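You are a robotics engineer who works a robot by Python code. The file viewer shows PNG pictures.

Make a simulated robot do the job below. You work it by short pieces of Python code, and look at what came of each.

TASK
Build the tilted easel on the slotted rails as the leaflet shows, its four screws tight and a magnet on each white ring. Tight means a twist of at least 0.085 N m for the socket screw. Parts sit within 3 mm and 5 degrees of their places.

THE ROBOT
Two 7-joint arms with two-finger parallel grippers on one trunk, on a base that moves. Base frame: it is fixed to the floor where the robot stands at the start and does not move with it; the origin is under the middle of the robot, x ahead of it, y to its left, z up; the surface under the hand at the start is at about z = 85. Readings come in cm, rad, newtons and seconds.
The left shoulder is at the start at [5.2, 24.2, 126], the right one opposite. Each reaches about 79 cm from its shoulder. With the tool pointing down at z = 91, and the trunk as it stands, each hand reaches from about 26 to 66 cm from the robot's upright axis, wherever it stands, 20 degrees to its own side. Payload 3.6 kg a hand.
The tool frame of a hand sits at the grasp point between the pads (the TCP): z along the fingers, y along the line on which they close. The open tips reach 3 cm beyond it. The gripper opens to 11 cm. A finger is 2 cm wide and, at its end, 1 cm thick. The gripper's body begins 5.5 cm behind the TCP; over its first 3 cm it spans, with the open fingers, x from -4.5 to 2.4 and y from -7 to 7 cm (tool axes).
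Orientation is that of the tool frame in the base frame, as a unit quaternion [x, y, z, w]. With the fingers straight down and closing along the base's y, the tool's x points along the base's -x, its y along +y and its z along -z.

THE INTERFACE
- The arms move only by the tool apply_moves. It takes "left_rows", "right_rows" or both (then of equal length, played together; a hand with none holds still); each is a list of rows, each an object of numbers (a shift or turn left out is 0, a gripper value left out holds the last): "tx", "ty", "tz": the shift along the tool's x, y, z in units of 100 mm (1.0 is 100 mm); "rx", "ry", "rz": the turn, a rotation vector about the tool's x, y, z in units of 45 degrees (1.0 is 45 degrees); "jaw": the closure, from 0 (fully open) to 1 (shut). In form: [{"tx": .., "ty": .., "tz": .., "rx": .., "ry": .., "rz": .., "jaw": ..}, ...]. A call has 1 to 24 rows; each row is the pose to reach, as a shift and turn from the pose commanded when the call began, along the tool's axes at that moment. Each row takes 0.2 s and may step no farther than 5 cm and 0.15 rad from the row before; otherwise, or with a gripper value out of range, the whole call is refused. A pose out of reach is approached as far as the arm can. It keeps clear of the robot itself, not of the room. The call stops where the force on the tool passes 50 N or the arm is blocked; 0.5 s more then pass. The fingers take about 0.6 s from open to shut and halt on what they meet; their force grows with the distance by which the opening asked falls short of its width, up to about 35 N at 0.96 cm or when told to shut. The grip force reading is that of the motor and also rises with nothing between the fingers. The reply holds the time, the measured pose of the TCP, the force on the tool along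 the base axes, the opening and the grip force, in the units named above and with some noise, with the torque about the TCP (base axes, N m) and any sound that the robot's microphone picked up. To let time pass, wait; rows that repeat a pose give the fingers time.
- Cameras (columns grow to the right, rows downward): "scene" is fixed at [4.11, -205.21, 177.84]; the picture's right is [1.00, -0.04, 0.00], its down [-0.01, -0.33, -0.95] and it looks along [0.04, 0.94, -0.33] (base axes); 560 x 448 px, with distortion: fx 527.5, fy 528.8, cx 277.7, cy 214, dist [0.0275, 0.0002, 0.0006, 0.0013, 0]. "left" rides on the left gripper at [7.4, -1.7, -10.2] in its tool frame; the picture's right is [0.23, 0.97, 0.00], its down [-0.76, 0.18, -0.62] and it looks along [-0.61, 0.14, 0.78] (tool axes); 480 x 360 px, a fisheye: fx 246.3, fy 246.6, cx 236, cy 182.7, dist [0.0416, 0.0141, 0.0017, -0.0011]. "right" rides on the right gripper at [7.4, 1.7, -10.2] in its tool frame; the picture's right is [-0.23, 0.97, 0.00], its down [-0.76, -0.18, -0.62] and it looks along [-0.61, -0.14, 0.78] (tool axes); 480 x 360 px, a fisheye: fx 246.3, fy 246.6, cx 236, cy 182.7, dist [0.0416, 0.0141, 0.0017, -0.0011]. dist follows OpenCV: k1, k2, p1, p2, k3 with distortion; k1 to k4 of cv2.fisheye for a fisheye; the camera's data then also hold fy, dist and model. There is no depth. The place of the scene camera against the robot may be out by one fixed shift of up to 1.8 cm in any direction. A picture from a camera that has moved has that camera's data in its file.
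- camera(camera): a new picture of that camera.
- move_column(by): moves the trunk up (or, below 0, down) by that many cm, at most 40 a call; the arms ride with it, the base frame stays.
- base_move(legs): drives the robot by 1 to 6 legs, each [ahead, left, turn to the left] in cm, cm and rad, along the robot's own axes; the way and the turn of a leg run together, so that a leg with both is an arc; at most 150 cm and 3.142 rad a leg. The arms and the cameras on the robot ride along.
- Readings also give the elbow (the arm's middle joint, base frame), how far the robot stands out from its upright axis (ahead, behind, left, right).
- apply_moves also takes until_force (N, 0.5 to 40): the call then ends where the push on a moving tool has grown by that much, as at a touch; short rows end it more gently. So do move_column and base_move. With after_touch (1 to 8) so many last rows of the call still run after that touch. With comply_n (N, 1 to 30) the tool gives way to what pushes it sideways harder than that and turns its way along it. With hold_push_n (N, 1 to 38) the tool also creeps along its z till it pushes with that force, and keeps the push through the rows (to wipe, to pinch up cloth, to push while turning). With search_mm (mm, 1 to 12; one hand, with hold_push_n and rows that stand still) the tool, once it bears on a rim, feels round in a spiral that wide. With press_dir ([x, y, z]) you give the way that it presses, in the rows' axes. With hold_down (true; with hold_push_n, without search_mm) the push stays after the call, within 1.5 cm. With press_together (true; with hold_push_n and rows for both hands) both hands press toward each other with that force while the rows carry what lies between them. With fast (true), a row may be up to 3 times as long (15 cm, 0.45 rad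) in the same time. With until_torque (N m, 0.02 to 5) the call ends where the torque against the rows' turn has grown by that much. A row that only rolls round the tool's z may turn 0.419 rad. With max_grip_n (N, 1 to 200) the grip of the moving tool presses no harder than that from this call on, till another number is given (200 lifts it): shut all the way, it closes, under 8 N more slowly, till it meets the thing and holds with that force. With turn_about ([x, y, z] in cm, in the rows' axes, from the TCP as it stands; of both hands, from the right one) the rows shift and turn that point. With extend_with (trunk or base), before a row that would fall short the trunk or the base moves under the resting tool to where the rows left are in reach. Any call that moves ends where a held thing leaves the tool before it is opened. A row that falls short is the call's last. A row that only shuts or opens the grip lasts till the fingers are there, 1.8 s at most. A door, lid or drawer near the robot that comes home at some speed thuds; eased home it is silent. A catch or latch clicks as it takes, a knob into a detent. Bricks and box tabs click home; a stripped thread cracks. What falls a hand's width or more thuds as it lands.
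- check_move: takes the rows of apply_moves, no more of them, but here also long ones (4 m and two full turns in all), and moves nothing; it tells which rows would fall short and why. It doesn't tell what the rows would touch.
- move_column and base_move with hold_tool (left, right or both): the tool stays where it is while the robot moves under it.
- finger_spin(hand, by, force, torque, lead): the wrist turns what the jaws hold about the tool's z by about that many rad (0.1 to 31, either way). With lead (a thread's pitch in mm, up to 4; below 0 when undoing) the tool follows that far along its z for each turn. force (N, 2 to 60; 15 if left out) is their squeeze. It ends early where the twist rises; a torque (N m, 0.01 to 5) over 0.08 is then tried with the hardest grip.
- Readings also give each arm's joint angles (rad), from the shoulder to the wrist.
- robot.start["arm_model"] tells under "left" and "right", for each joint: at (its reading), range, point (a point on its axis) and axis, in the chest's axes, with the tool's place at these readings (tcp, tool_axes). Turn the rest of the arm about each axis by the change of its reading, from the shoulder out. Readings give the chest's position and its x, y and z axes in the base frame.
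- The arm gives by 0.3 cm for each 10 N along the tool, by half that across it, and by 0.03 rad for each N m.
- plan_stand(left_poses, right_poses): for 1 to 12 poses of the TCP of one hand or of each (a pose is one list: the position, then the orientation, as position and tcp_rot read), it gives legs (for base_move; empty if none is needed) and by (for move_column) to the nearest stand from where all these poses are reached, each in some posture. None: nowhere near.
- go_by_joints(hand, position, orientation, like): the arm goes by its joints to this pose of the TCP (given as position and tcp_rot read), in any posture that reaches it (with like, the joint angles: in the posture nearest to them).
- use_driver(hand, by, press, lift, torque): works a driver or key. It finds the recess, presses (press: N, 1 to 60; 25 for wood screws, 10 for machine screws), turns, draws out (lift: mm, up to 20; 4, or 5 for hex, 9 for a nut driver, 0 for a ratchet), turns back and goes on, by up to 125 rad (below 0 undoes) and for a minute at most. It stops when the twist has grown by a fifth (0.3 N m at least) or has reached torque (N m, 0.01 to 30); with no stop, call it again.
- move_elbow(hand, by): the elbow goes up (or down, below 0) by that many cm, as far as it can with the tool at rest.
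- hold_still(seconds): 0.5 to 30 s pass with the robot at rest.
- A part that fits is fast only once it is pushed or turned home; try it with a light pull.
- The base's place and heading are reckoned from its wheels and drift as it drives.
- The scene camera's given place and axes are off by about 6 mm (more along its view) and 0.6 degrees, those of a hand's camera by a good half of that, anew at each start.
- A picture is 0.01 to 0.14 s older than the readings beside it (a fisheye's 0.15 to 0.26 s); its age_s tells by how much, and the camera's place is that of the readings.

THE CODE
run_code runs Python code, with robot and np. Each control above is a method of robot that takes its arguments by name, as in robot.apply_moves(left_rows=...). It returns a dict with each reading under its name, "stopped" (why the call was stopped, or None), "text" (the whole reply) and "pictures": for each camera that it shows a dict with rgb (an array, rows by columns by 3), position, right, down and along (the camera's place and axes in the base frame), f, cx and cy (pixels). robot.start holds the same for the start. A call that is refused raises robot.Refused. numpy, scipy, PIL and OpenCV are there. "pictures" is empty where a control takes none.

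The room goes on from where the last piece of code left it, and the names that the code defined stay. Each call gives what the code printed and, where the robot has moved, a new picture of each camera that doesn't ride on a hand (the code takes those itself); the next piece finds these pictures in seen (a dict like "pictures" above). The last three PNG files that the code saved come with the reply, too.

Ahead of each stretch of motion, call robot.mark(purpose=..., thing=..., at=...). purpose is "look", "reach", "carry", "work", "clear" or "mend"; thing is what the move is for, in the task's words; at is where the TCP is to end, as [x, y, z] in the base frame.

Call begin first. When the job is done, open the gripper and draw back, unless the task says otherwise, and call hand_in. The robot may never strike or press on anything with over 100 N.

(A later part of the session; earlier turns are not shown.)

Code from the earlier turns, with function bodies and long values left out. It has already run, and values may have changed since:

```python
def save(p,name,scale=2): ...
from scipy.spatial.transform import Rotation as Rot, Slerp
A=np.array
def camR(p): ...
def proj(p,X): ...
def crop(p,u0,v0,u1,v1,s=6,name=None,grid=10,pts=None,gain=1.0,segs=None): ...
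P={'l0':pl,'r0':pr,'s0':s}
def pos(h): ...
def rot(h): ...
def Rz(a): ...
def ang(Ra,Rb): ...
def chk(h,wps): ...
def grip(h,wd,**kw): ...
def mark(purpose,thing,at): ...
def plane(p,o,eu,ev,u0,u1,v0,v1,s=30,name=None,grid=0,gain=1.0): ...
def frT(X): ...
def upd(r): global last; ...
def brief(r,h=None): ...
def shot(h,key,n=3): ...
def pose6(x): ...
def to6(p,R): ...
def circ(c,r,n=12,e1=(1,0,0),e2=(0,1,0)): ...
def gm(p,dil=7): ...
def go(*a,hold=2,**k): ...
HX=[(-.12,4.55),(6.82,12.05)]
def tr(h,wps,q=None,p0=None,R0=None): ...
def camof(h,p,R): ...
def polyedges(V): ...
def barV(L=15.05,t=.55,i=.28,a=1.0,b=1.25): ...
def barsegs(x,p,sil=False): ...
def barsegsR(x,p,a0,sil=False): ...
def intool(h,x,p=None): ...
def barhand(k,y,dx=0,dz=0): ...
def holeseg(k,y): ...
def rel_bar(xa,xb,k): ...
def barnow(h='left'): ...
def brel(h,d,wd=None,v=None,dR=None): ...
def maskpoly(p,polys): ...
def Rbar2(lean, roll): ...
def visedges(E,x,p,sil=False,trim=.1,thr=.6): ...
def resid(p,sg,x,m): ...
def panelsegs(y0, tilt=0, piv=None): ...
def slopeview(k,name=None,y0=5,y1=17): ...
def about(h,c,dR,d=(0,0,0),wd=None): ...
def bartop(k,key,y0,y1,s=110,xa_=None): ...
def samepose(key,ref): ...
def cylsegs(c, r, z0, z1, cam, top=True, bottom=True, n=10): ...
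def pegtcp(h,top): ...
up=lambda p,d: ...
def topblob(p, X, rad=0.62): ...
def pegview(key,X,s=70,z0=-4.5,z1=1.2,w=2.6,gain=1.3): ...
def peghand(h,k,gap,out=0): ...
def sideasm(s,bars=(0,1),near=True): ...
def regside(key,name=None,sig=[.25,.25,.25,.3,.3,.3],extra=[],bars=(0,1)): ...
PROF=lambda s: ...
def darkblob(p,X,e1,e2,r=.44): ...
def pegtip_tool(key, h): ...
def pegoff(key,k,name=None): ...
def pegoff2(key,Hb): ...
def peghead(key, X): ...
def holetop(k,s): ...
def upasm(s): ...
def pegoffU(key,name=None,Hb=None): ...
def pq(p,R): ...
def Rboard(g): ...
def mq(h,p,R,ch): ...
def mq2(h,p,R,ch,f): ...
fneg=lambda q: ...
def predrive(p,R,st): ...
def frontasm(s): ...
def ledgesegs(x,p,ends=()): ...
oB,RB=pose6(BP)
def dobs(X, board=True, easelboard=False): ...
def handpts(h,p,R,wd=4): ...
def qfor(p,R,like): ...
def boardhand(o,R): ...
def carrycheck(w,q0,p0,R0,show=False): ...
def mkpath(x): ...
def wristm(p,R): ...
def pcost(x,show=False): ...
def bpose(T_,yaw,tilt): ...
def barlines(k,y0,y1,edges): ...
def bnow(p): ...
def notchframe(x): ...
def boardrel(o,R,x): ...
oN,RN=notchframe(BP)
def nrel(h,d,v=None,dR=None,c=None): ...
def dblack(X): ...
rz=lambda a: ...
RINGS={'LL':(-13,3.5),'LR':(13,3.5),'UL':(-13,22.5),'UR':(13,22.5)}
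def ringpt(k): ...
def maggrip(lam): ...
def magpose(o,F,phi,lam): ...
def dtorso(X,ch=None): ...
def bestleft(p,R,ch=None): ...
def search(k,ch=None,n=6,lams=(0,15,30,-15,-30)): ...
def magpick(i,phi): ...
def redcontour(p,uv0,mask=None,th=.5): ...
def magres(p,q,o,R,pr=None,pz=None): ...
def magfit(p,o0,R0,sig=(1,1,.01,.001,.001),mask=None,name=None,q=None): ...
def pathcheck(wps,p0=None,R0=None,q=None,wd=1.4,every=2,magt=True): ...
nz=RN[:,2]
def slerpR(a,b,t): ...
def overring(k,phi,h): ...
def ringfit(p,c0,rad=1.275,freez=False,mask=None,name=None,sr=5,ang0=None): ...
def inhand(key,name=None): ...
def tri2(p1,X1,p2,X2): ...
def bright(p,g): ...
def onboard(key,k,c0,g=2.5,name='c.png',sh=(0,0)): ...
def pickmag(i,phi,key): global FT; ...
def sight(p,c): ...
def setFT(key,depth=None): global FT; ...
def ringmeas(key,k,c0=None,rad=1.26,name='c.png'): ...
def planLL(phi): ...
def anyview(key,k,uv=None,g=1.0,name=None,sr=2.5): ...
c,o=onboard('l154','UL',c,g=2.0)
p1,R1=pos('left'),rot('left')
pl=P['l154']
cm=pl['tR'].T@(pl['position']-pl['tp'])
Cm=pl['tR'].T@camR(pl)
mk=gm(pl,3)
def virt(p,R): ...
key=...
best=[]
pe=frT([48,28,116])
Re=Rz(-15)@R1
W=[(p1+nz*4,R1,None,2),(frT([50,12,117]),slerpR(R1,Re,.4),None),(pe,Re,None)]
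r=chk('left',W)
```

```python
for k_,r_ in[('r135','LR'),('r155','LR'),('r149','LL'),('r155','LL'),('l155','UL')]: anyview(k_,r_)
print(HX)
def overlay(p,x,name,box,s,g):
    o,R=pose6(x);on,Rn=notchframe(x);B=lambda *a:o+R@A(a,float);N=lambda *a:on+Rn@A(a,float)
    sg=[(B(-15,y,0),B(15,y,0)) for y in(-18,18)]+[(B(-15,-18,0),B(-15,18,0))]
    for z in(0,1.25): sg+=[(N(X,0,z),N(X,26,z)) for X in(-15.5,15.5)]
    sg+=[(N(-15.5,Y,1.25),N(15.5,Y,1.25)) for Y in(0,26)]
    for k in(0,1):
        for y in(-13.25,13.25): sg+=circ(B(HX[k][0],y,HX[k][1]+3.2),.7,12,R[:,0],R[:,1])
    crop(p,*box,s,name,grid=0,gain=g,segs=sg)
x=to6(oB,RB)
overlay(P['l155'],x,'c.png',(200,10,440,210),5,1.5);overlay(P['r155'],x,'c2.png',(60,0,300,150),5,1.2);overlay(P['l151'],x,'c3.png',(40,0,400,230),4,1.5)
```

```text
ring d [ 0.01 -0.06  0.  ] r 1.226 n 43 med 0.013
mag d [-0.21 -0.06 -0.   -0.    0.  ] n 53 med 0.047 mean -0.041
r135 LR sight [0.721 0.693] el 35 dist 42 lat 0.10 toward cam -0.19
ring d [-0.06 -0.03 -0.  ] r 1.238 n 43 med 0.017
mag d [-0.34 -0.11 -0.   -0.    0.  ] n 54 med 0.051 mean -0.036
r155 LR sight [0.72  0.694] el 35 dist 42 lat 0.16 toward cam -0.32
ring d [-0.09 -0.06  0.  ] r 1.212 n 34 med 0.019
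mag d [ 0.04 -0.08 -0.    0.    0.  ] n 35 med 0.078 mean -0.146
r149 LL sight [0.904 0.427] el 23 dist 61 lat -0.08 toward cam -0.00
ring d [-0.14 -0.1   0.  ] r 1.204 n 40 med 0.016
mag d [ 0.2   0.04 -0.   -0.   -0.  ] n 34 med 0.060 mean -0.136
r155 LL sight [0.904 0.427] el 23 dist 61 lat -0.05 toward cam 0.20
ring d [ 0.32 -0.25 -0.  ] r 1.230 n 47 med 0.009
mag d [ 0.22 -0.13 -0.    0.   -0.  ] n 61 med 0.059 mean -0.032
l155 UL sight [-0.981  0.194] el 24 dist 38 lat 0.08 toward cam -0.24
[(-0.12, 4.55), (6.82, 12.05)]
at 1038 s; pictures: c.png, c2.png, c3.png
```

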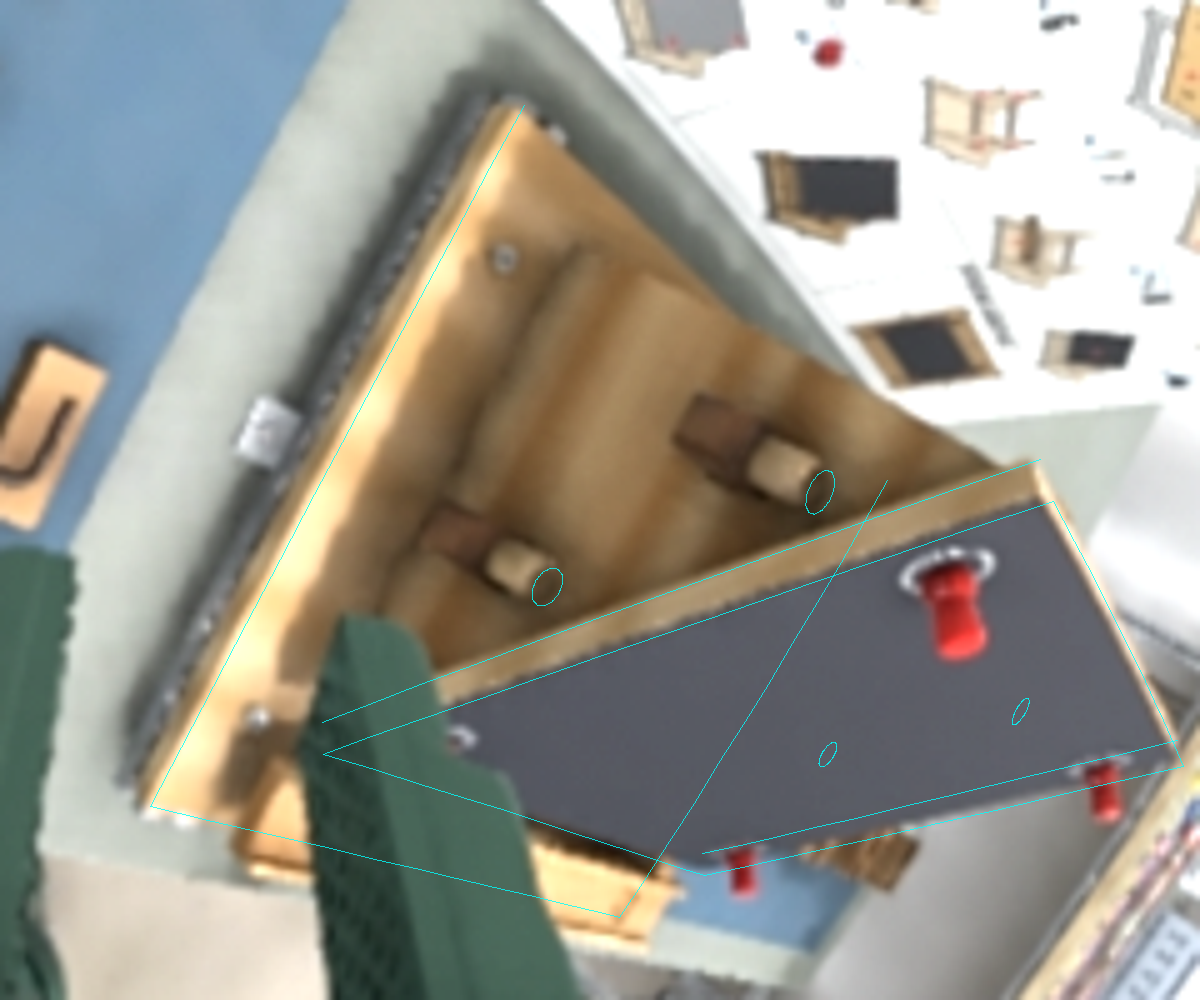

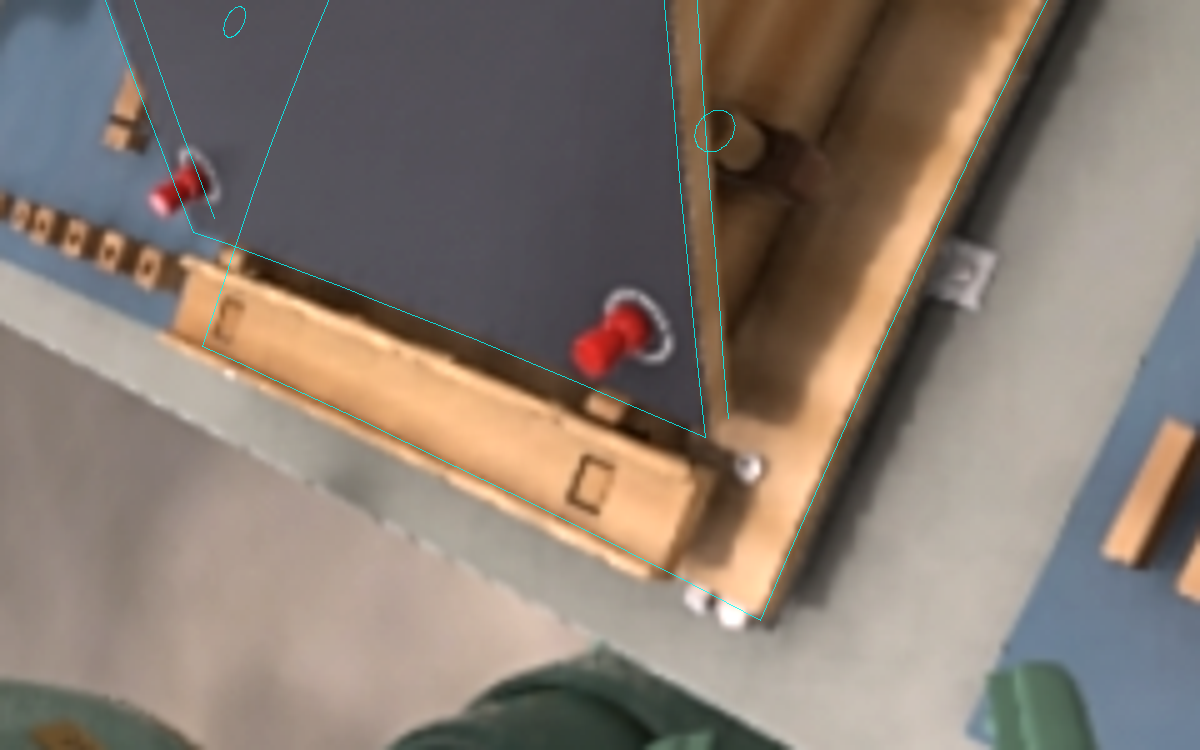

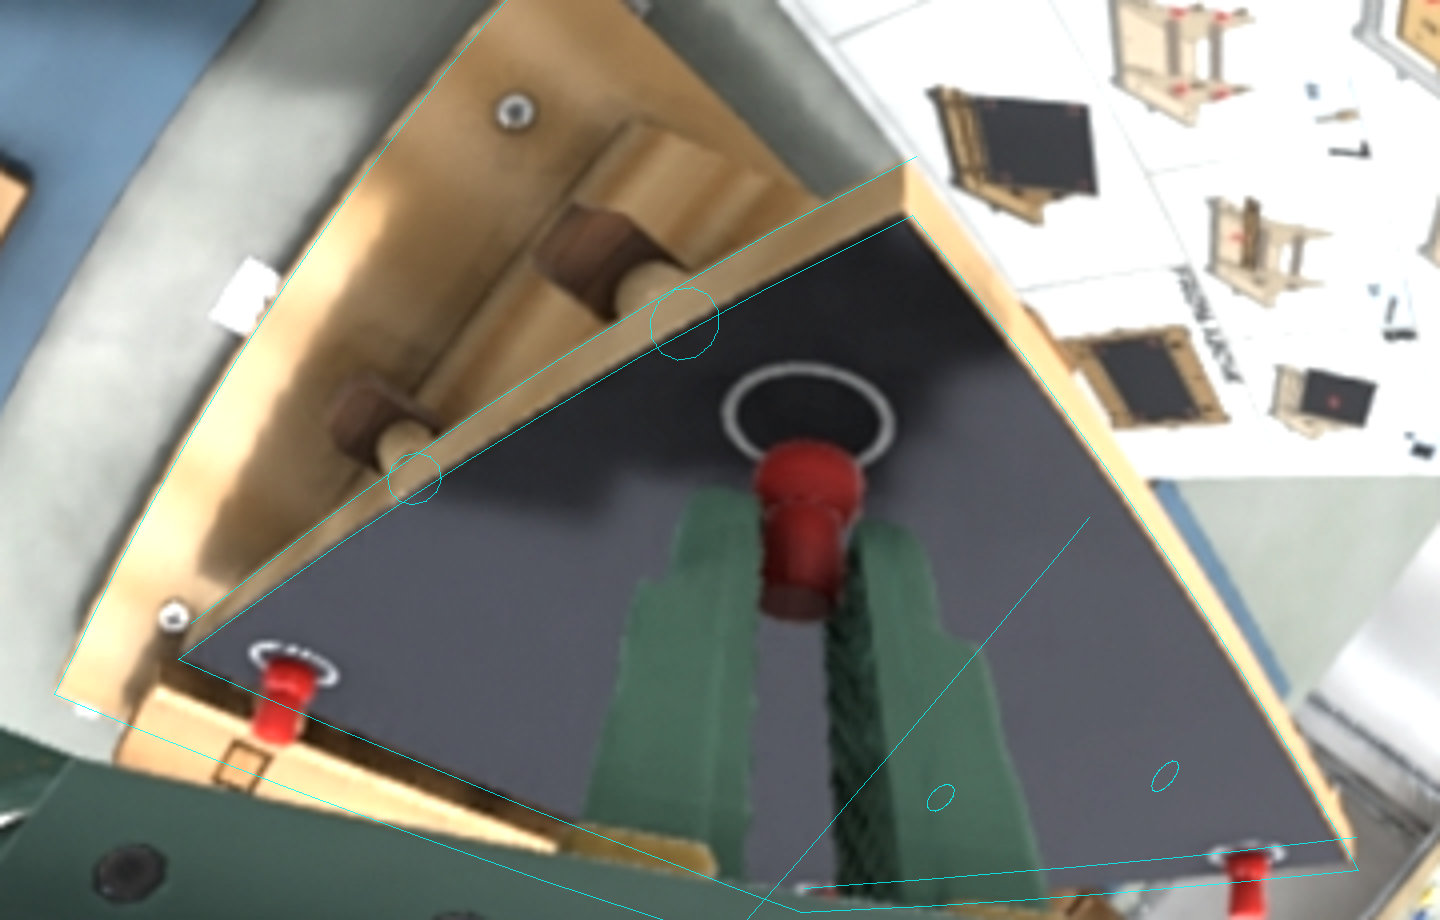

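```python
mark('clear','easel',pos('left'))
r=upd(robot.apply_moves(left_rows=[dict(jaw=0)],right_rows=[dict(jaw=0)]));brief(r,None)
p=shot('left','l156',n=5);crop(p,180,0,450,215,4,'c.png',grid=0,gain=1.4)
ps=shot('scene','s156',n=4);crop(ps,300,150,520,380,5,'c2.png',grid=0,gain=1.1)
for k in RINGS:
    try: anyview('l156',k)
    except Exception as e: print(k,e)
```

```text
t=1038.8 stop=None
 l T[ 47.96  27.96 116.22] z=[ 0.238 -0.403 -0.884] y=[ 0.231 -0.86   0.455] F=[-1.3 -0.5 -0.2] M=[ 0.03 -0.01 -0.03] w=10.97 g=0.0 q=[ 0.5   1.21  0.03  2.06  2.34 -2.05 -1.46]
 r T[ 38.58 -46.04 118.64] z=[ 0.261  0.491 -0.831] y=[ 0.59  -0.763 -0.265] F=[-0.1 -0.1  0.3] M=[0.   0.   0.01] w=10.99 g=0.0 q=[ 0.76  1.57 -0.43  1.92 -1.56  1.67 -0.82] 
ring d [ 0.53 -0.51 -0.  ] r 1.178 n 33 med 0.016
mag d [ 0.61 -0.51  0.   -0.    0.  ] n 53 med 0.064 mean 0.001
l156 LL sight [-0.798  0.603] el 20 dist 46 lat 0.04 toward cam -0.79
ring d [-0.31 -5.13 -0.  ] r 5.545 n 32 med 0.160
mag d [-0.28  0.02 -0.   -0.   -0.  ] n 50 med 20.403 mean 20.435
l156 LR sight [-0.889  0.457] el 13 dist 69 lat 0.11 toward cam 0.25
ring d [ 0.72 -0.33 -0.  ] r 1.252 n 51 med 0.012
mag d [ 0.3  -0.14 -0.    0.   -0.  ] n 62 med 0.054 mean -0.019
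l156 UL sight [-0.981  0.195] el 23 dist 39 lat 0.08 toward cam -0.32
ring d [ 0.87 -0.29  0.  ] r 1.166 n 28 med 0.036
mag d [ 0.03 -0.01  0.    0.   -0.  ] n 36 med 0.091 mean -0.051
l156 UR sight [-0.994  0.112] el 14 dist 63 lat 0.01 toward cam -0.03
at 1039 s; pictures: scene, c.png, c2.png
```

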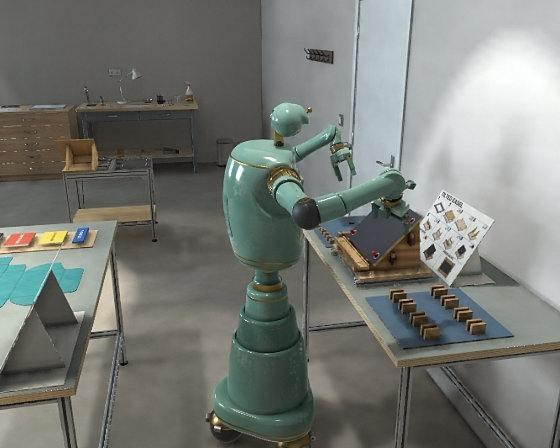

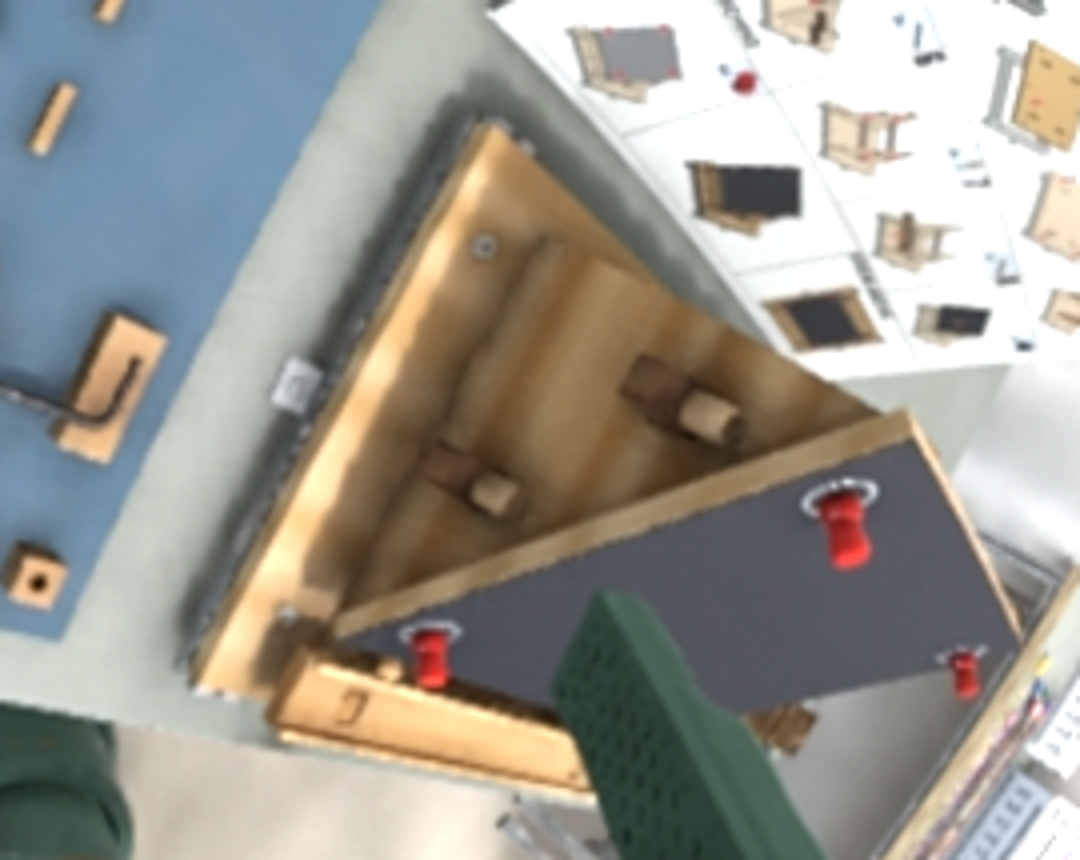

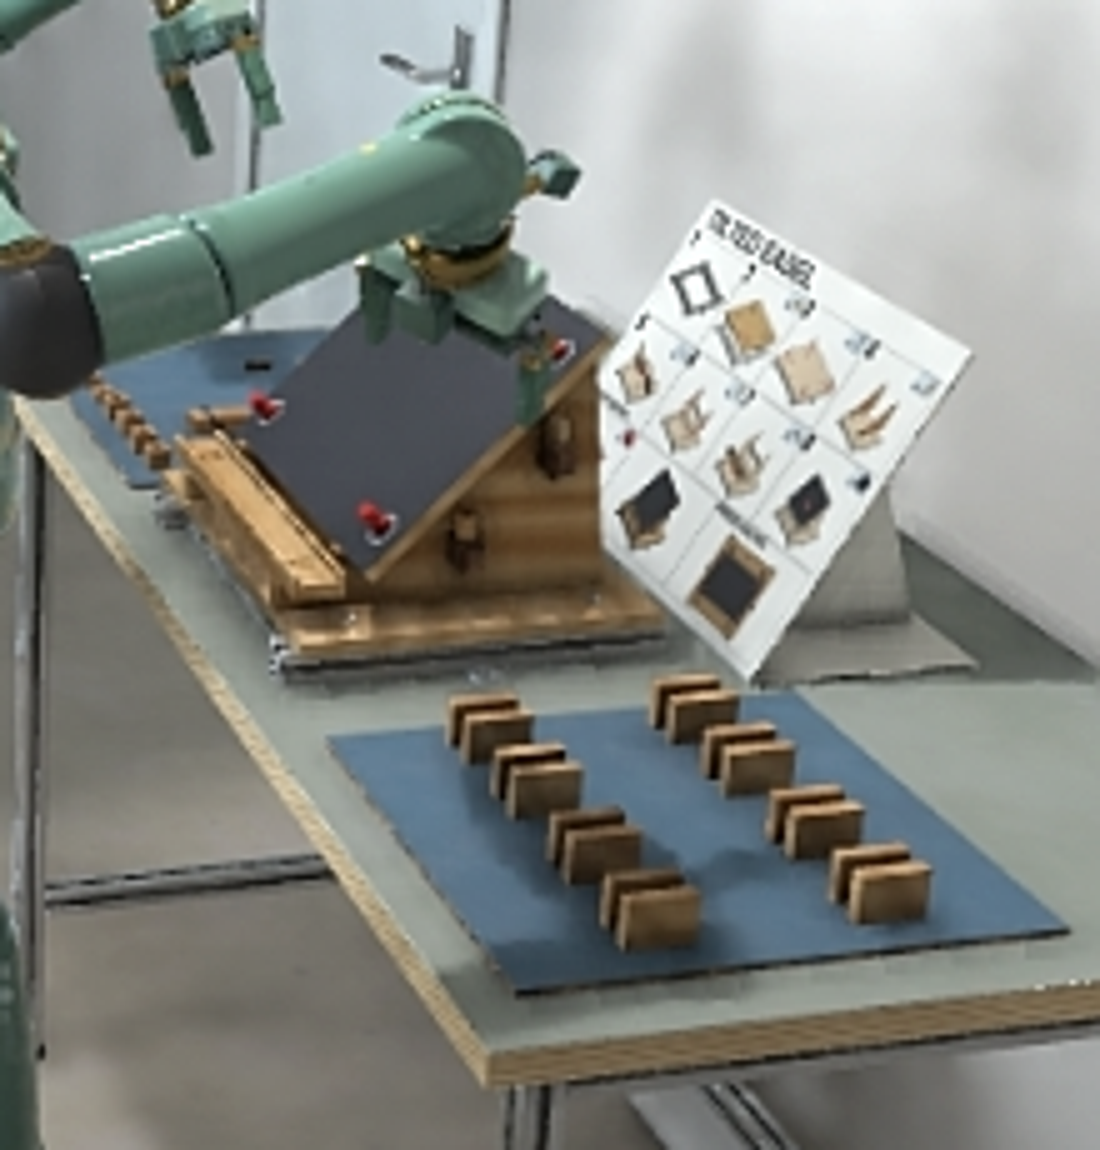

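Request:
hand_in()

```text
Handed in.
```

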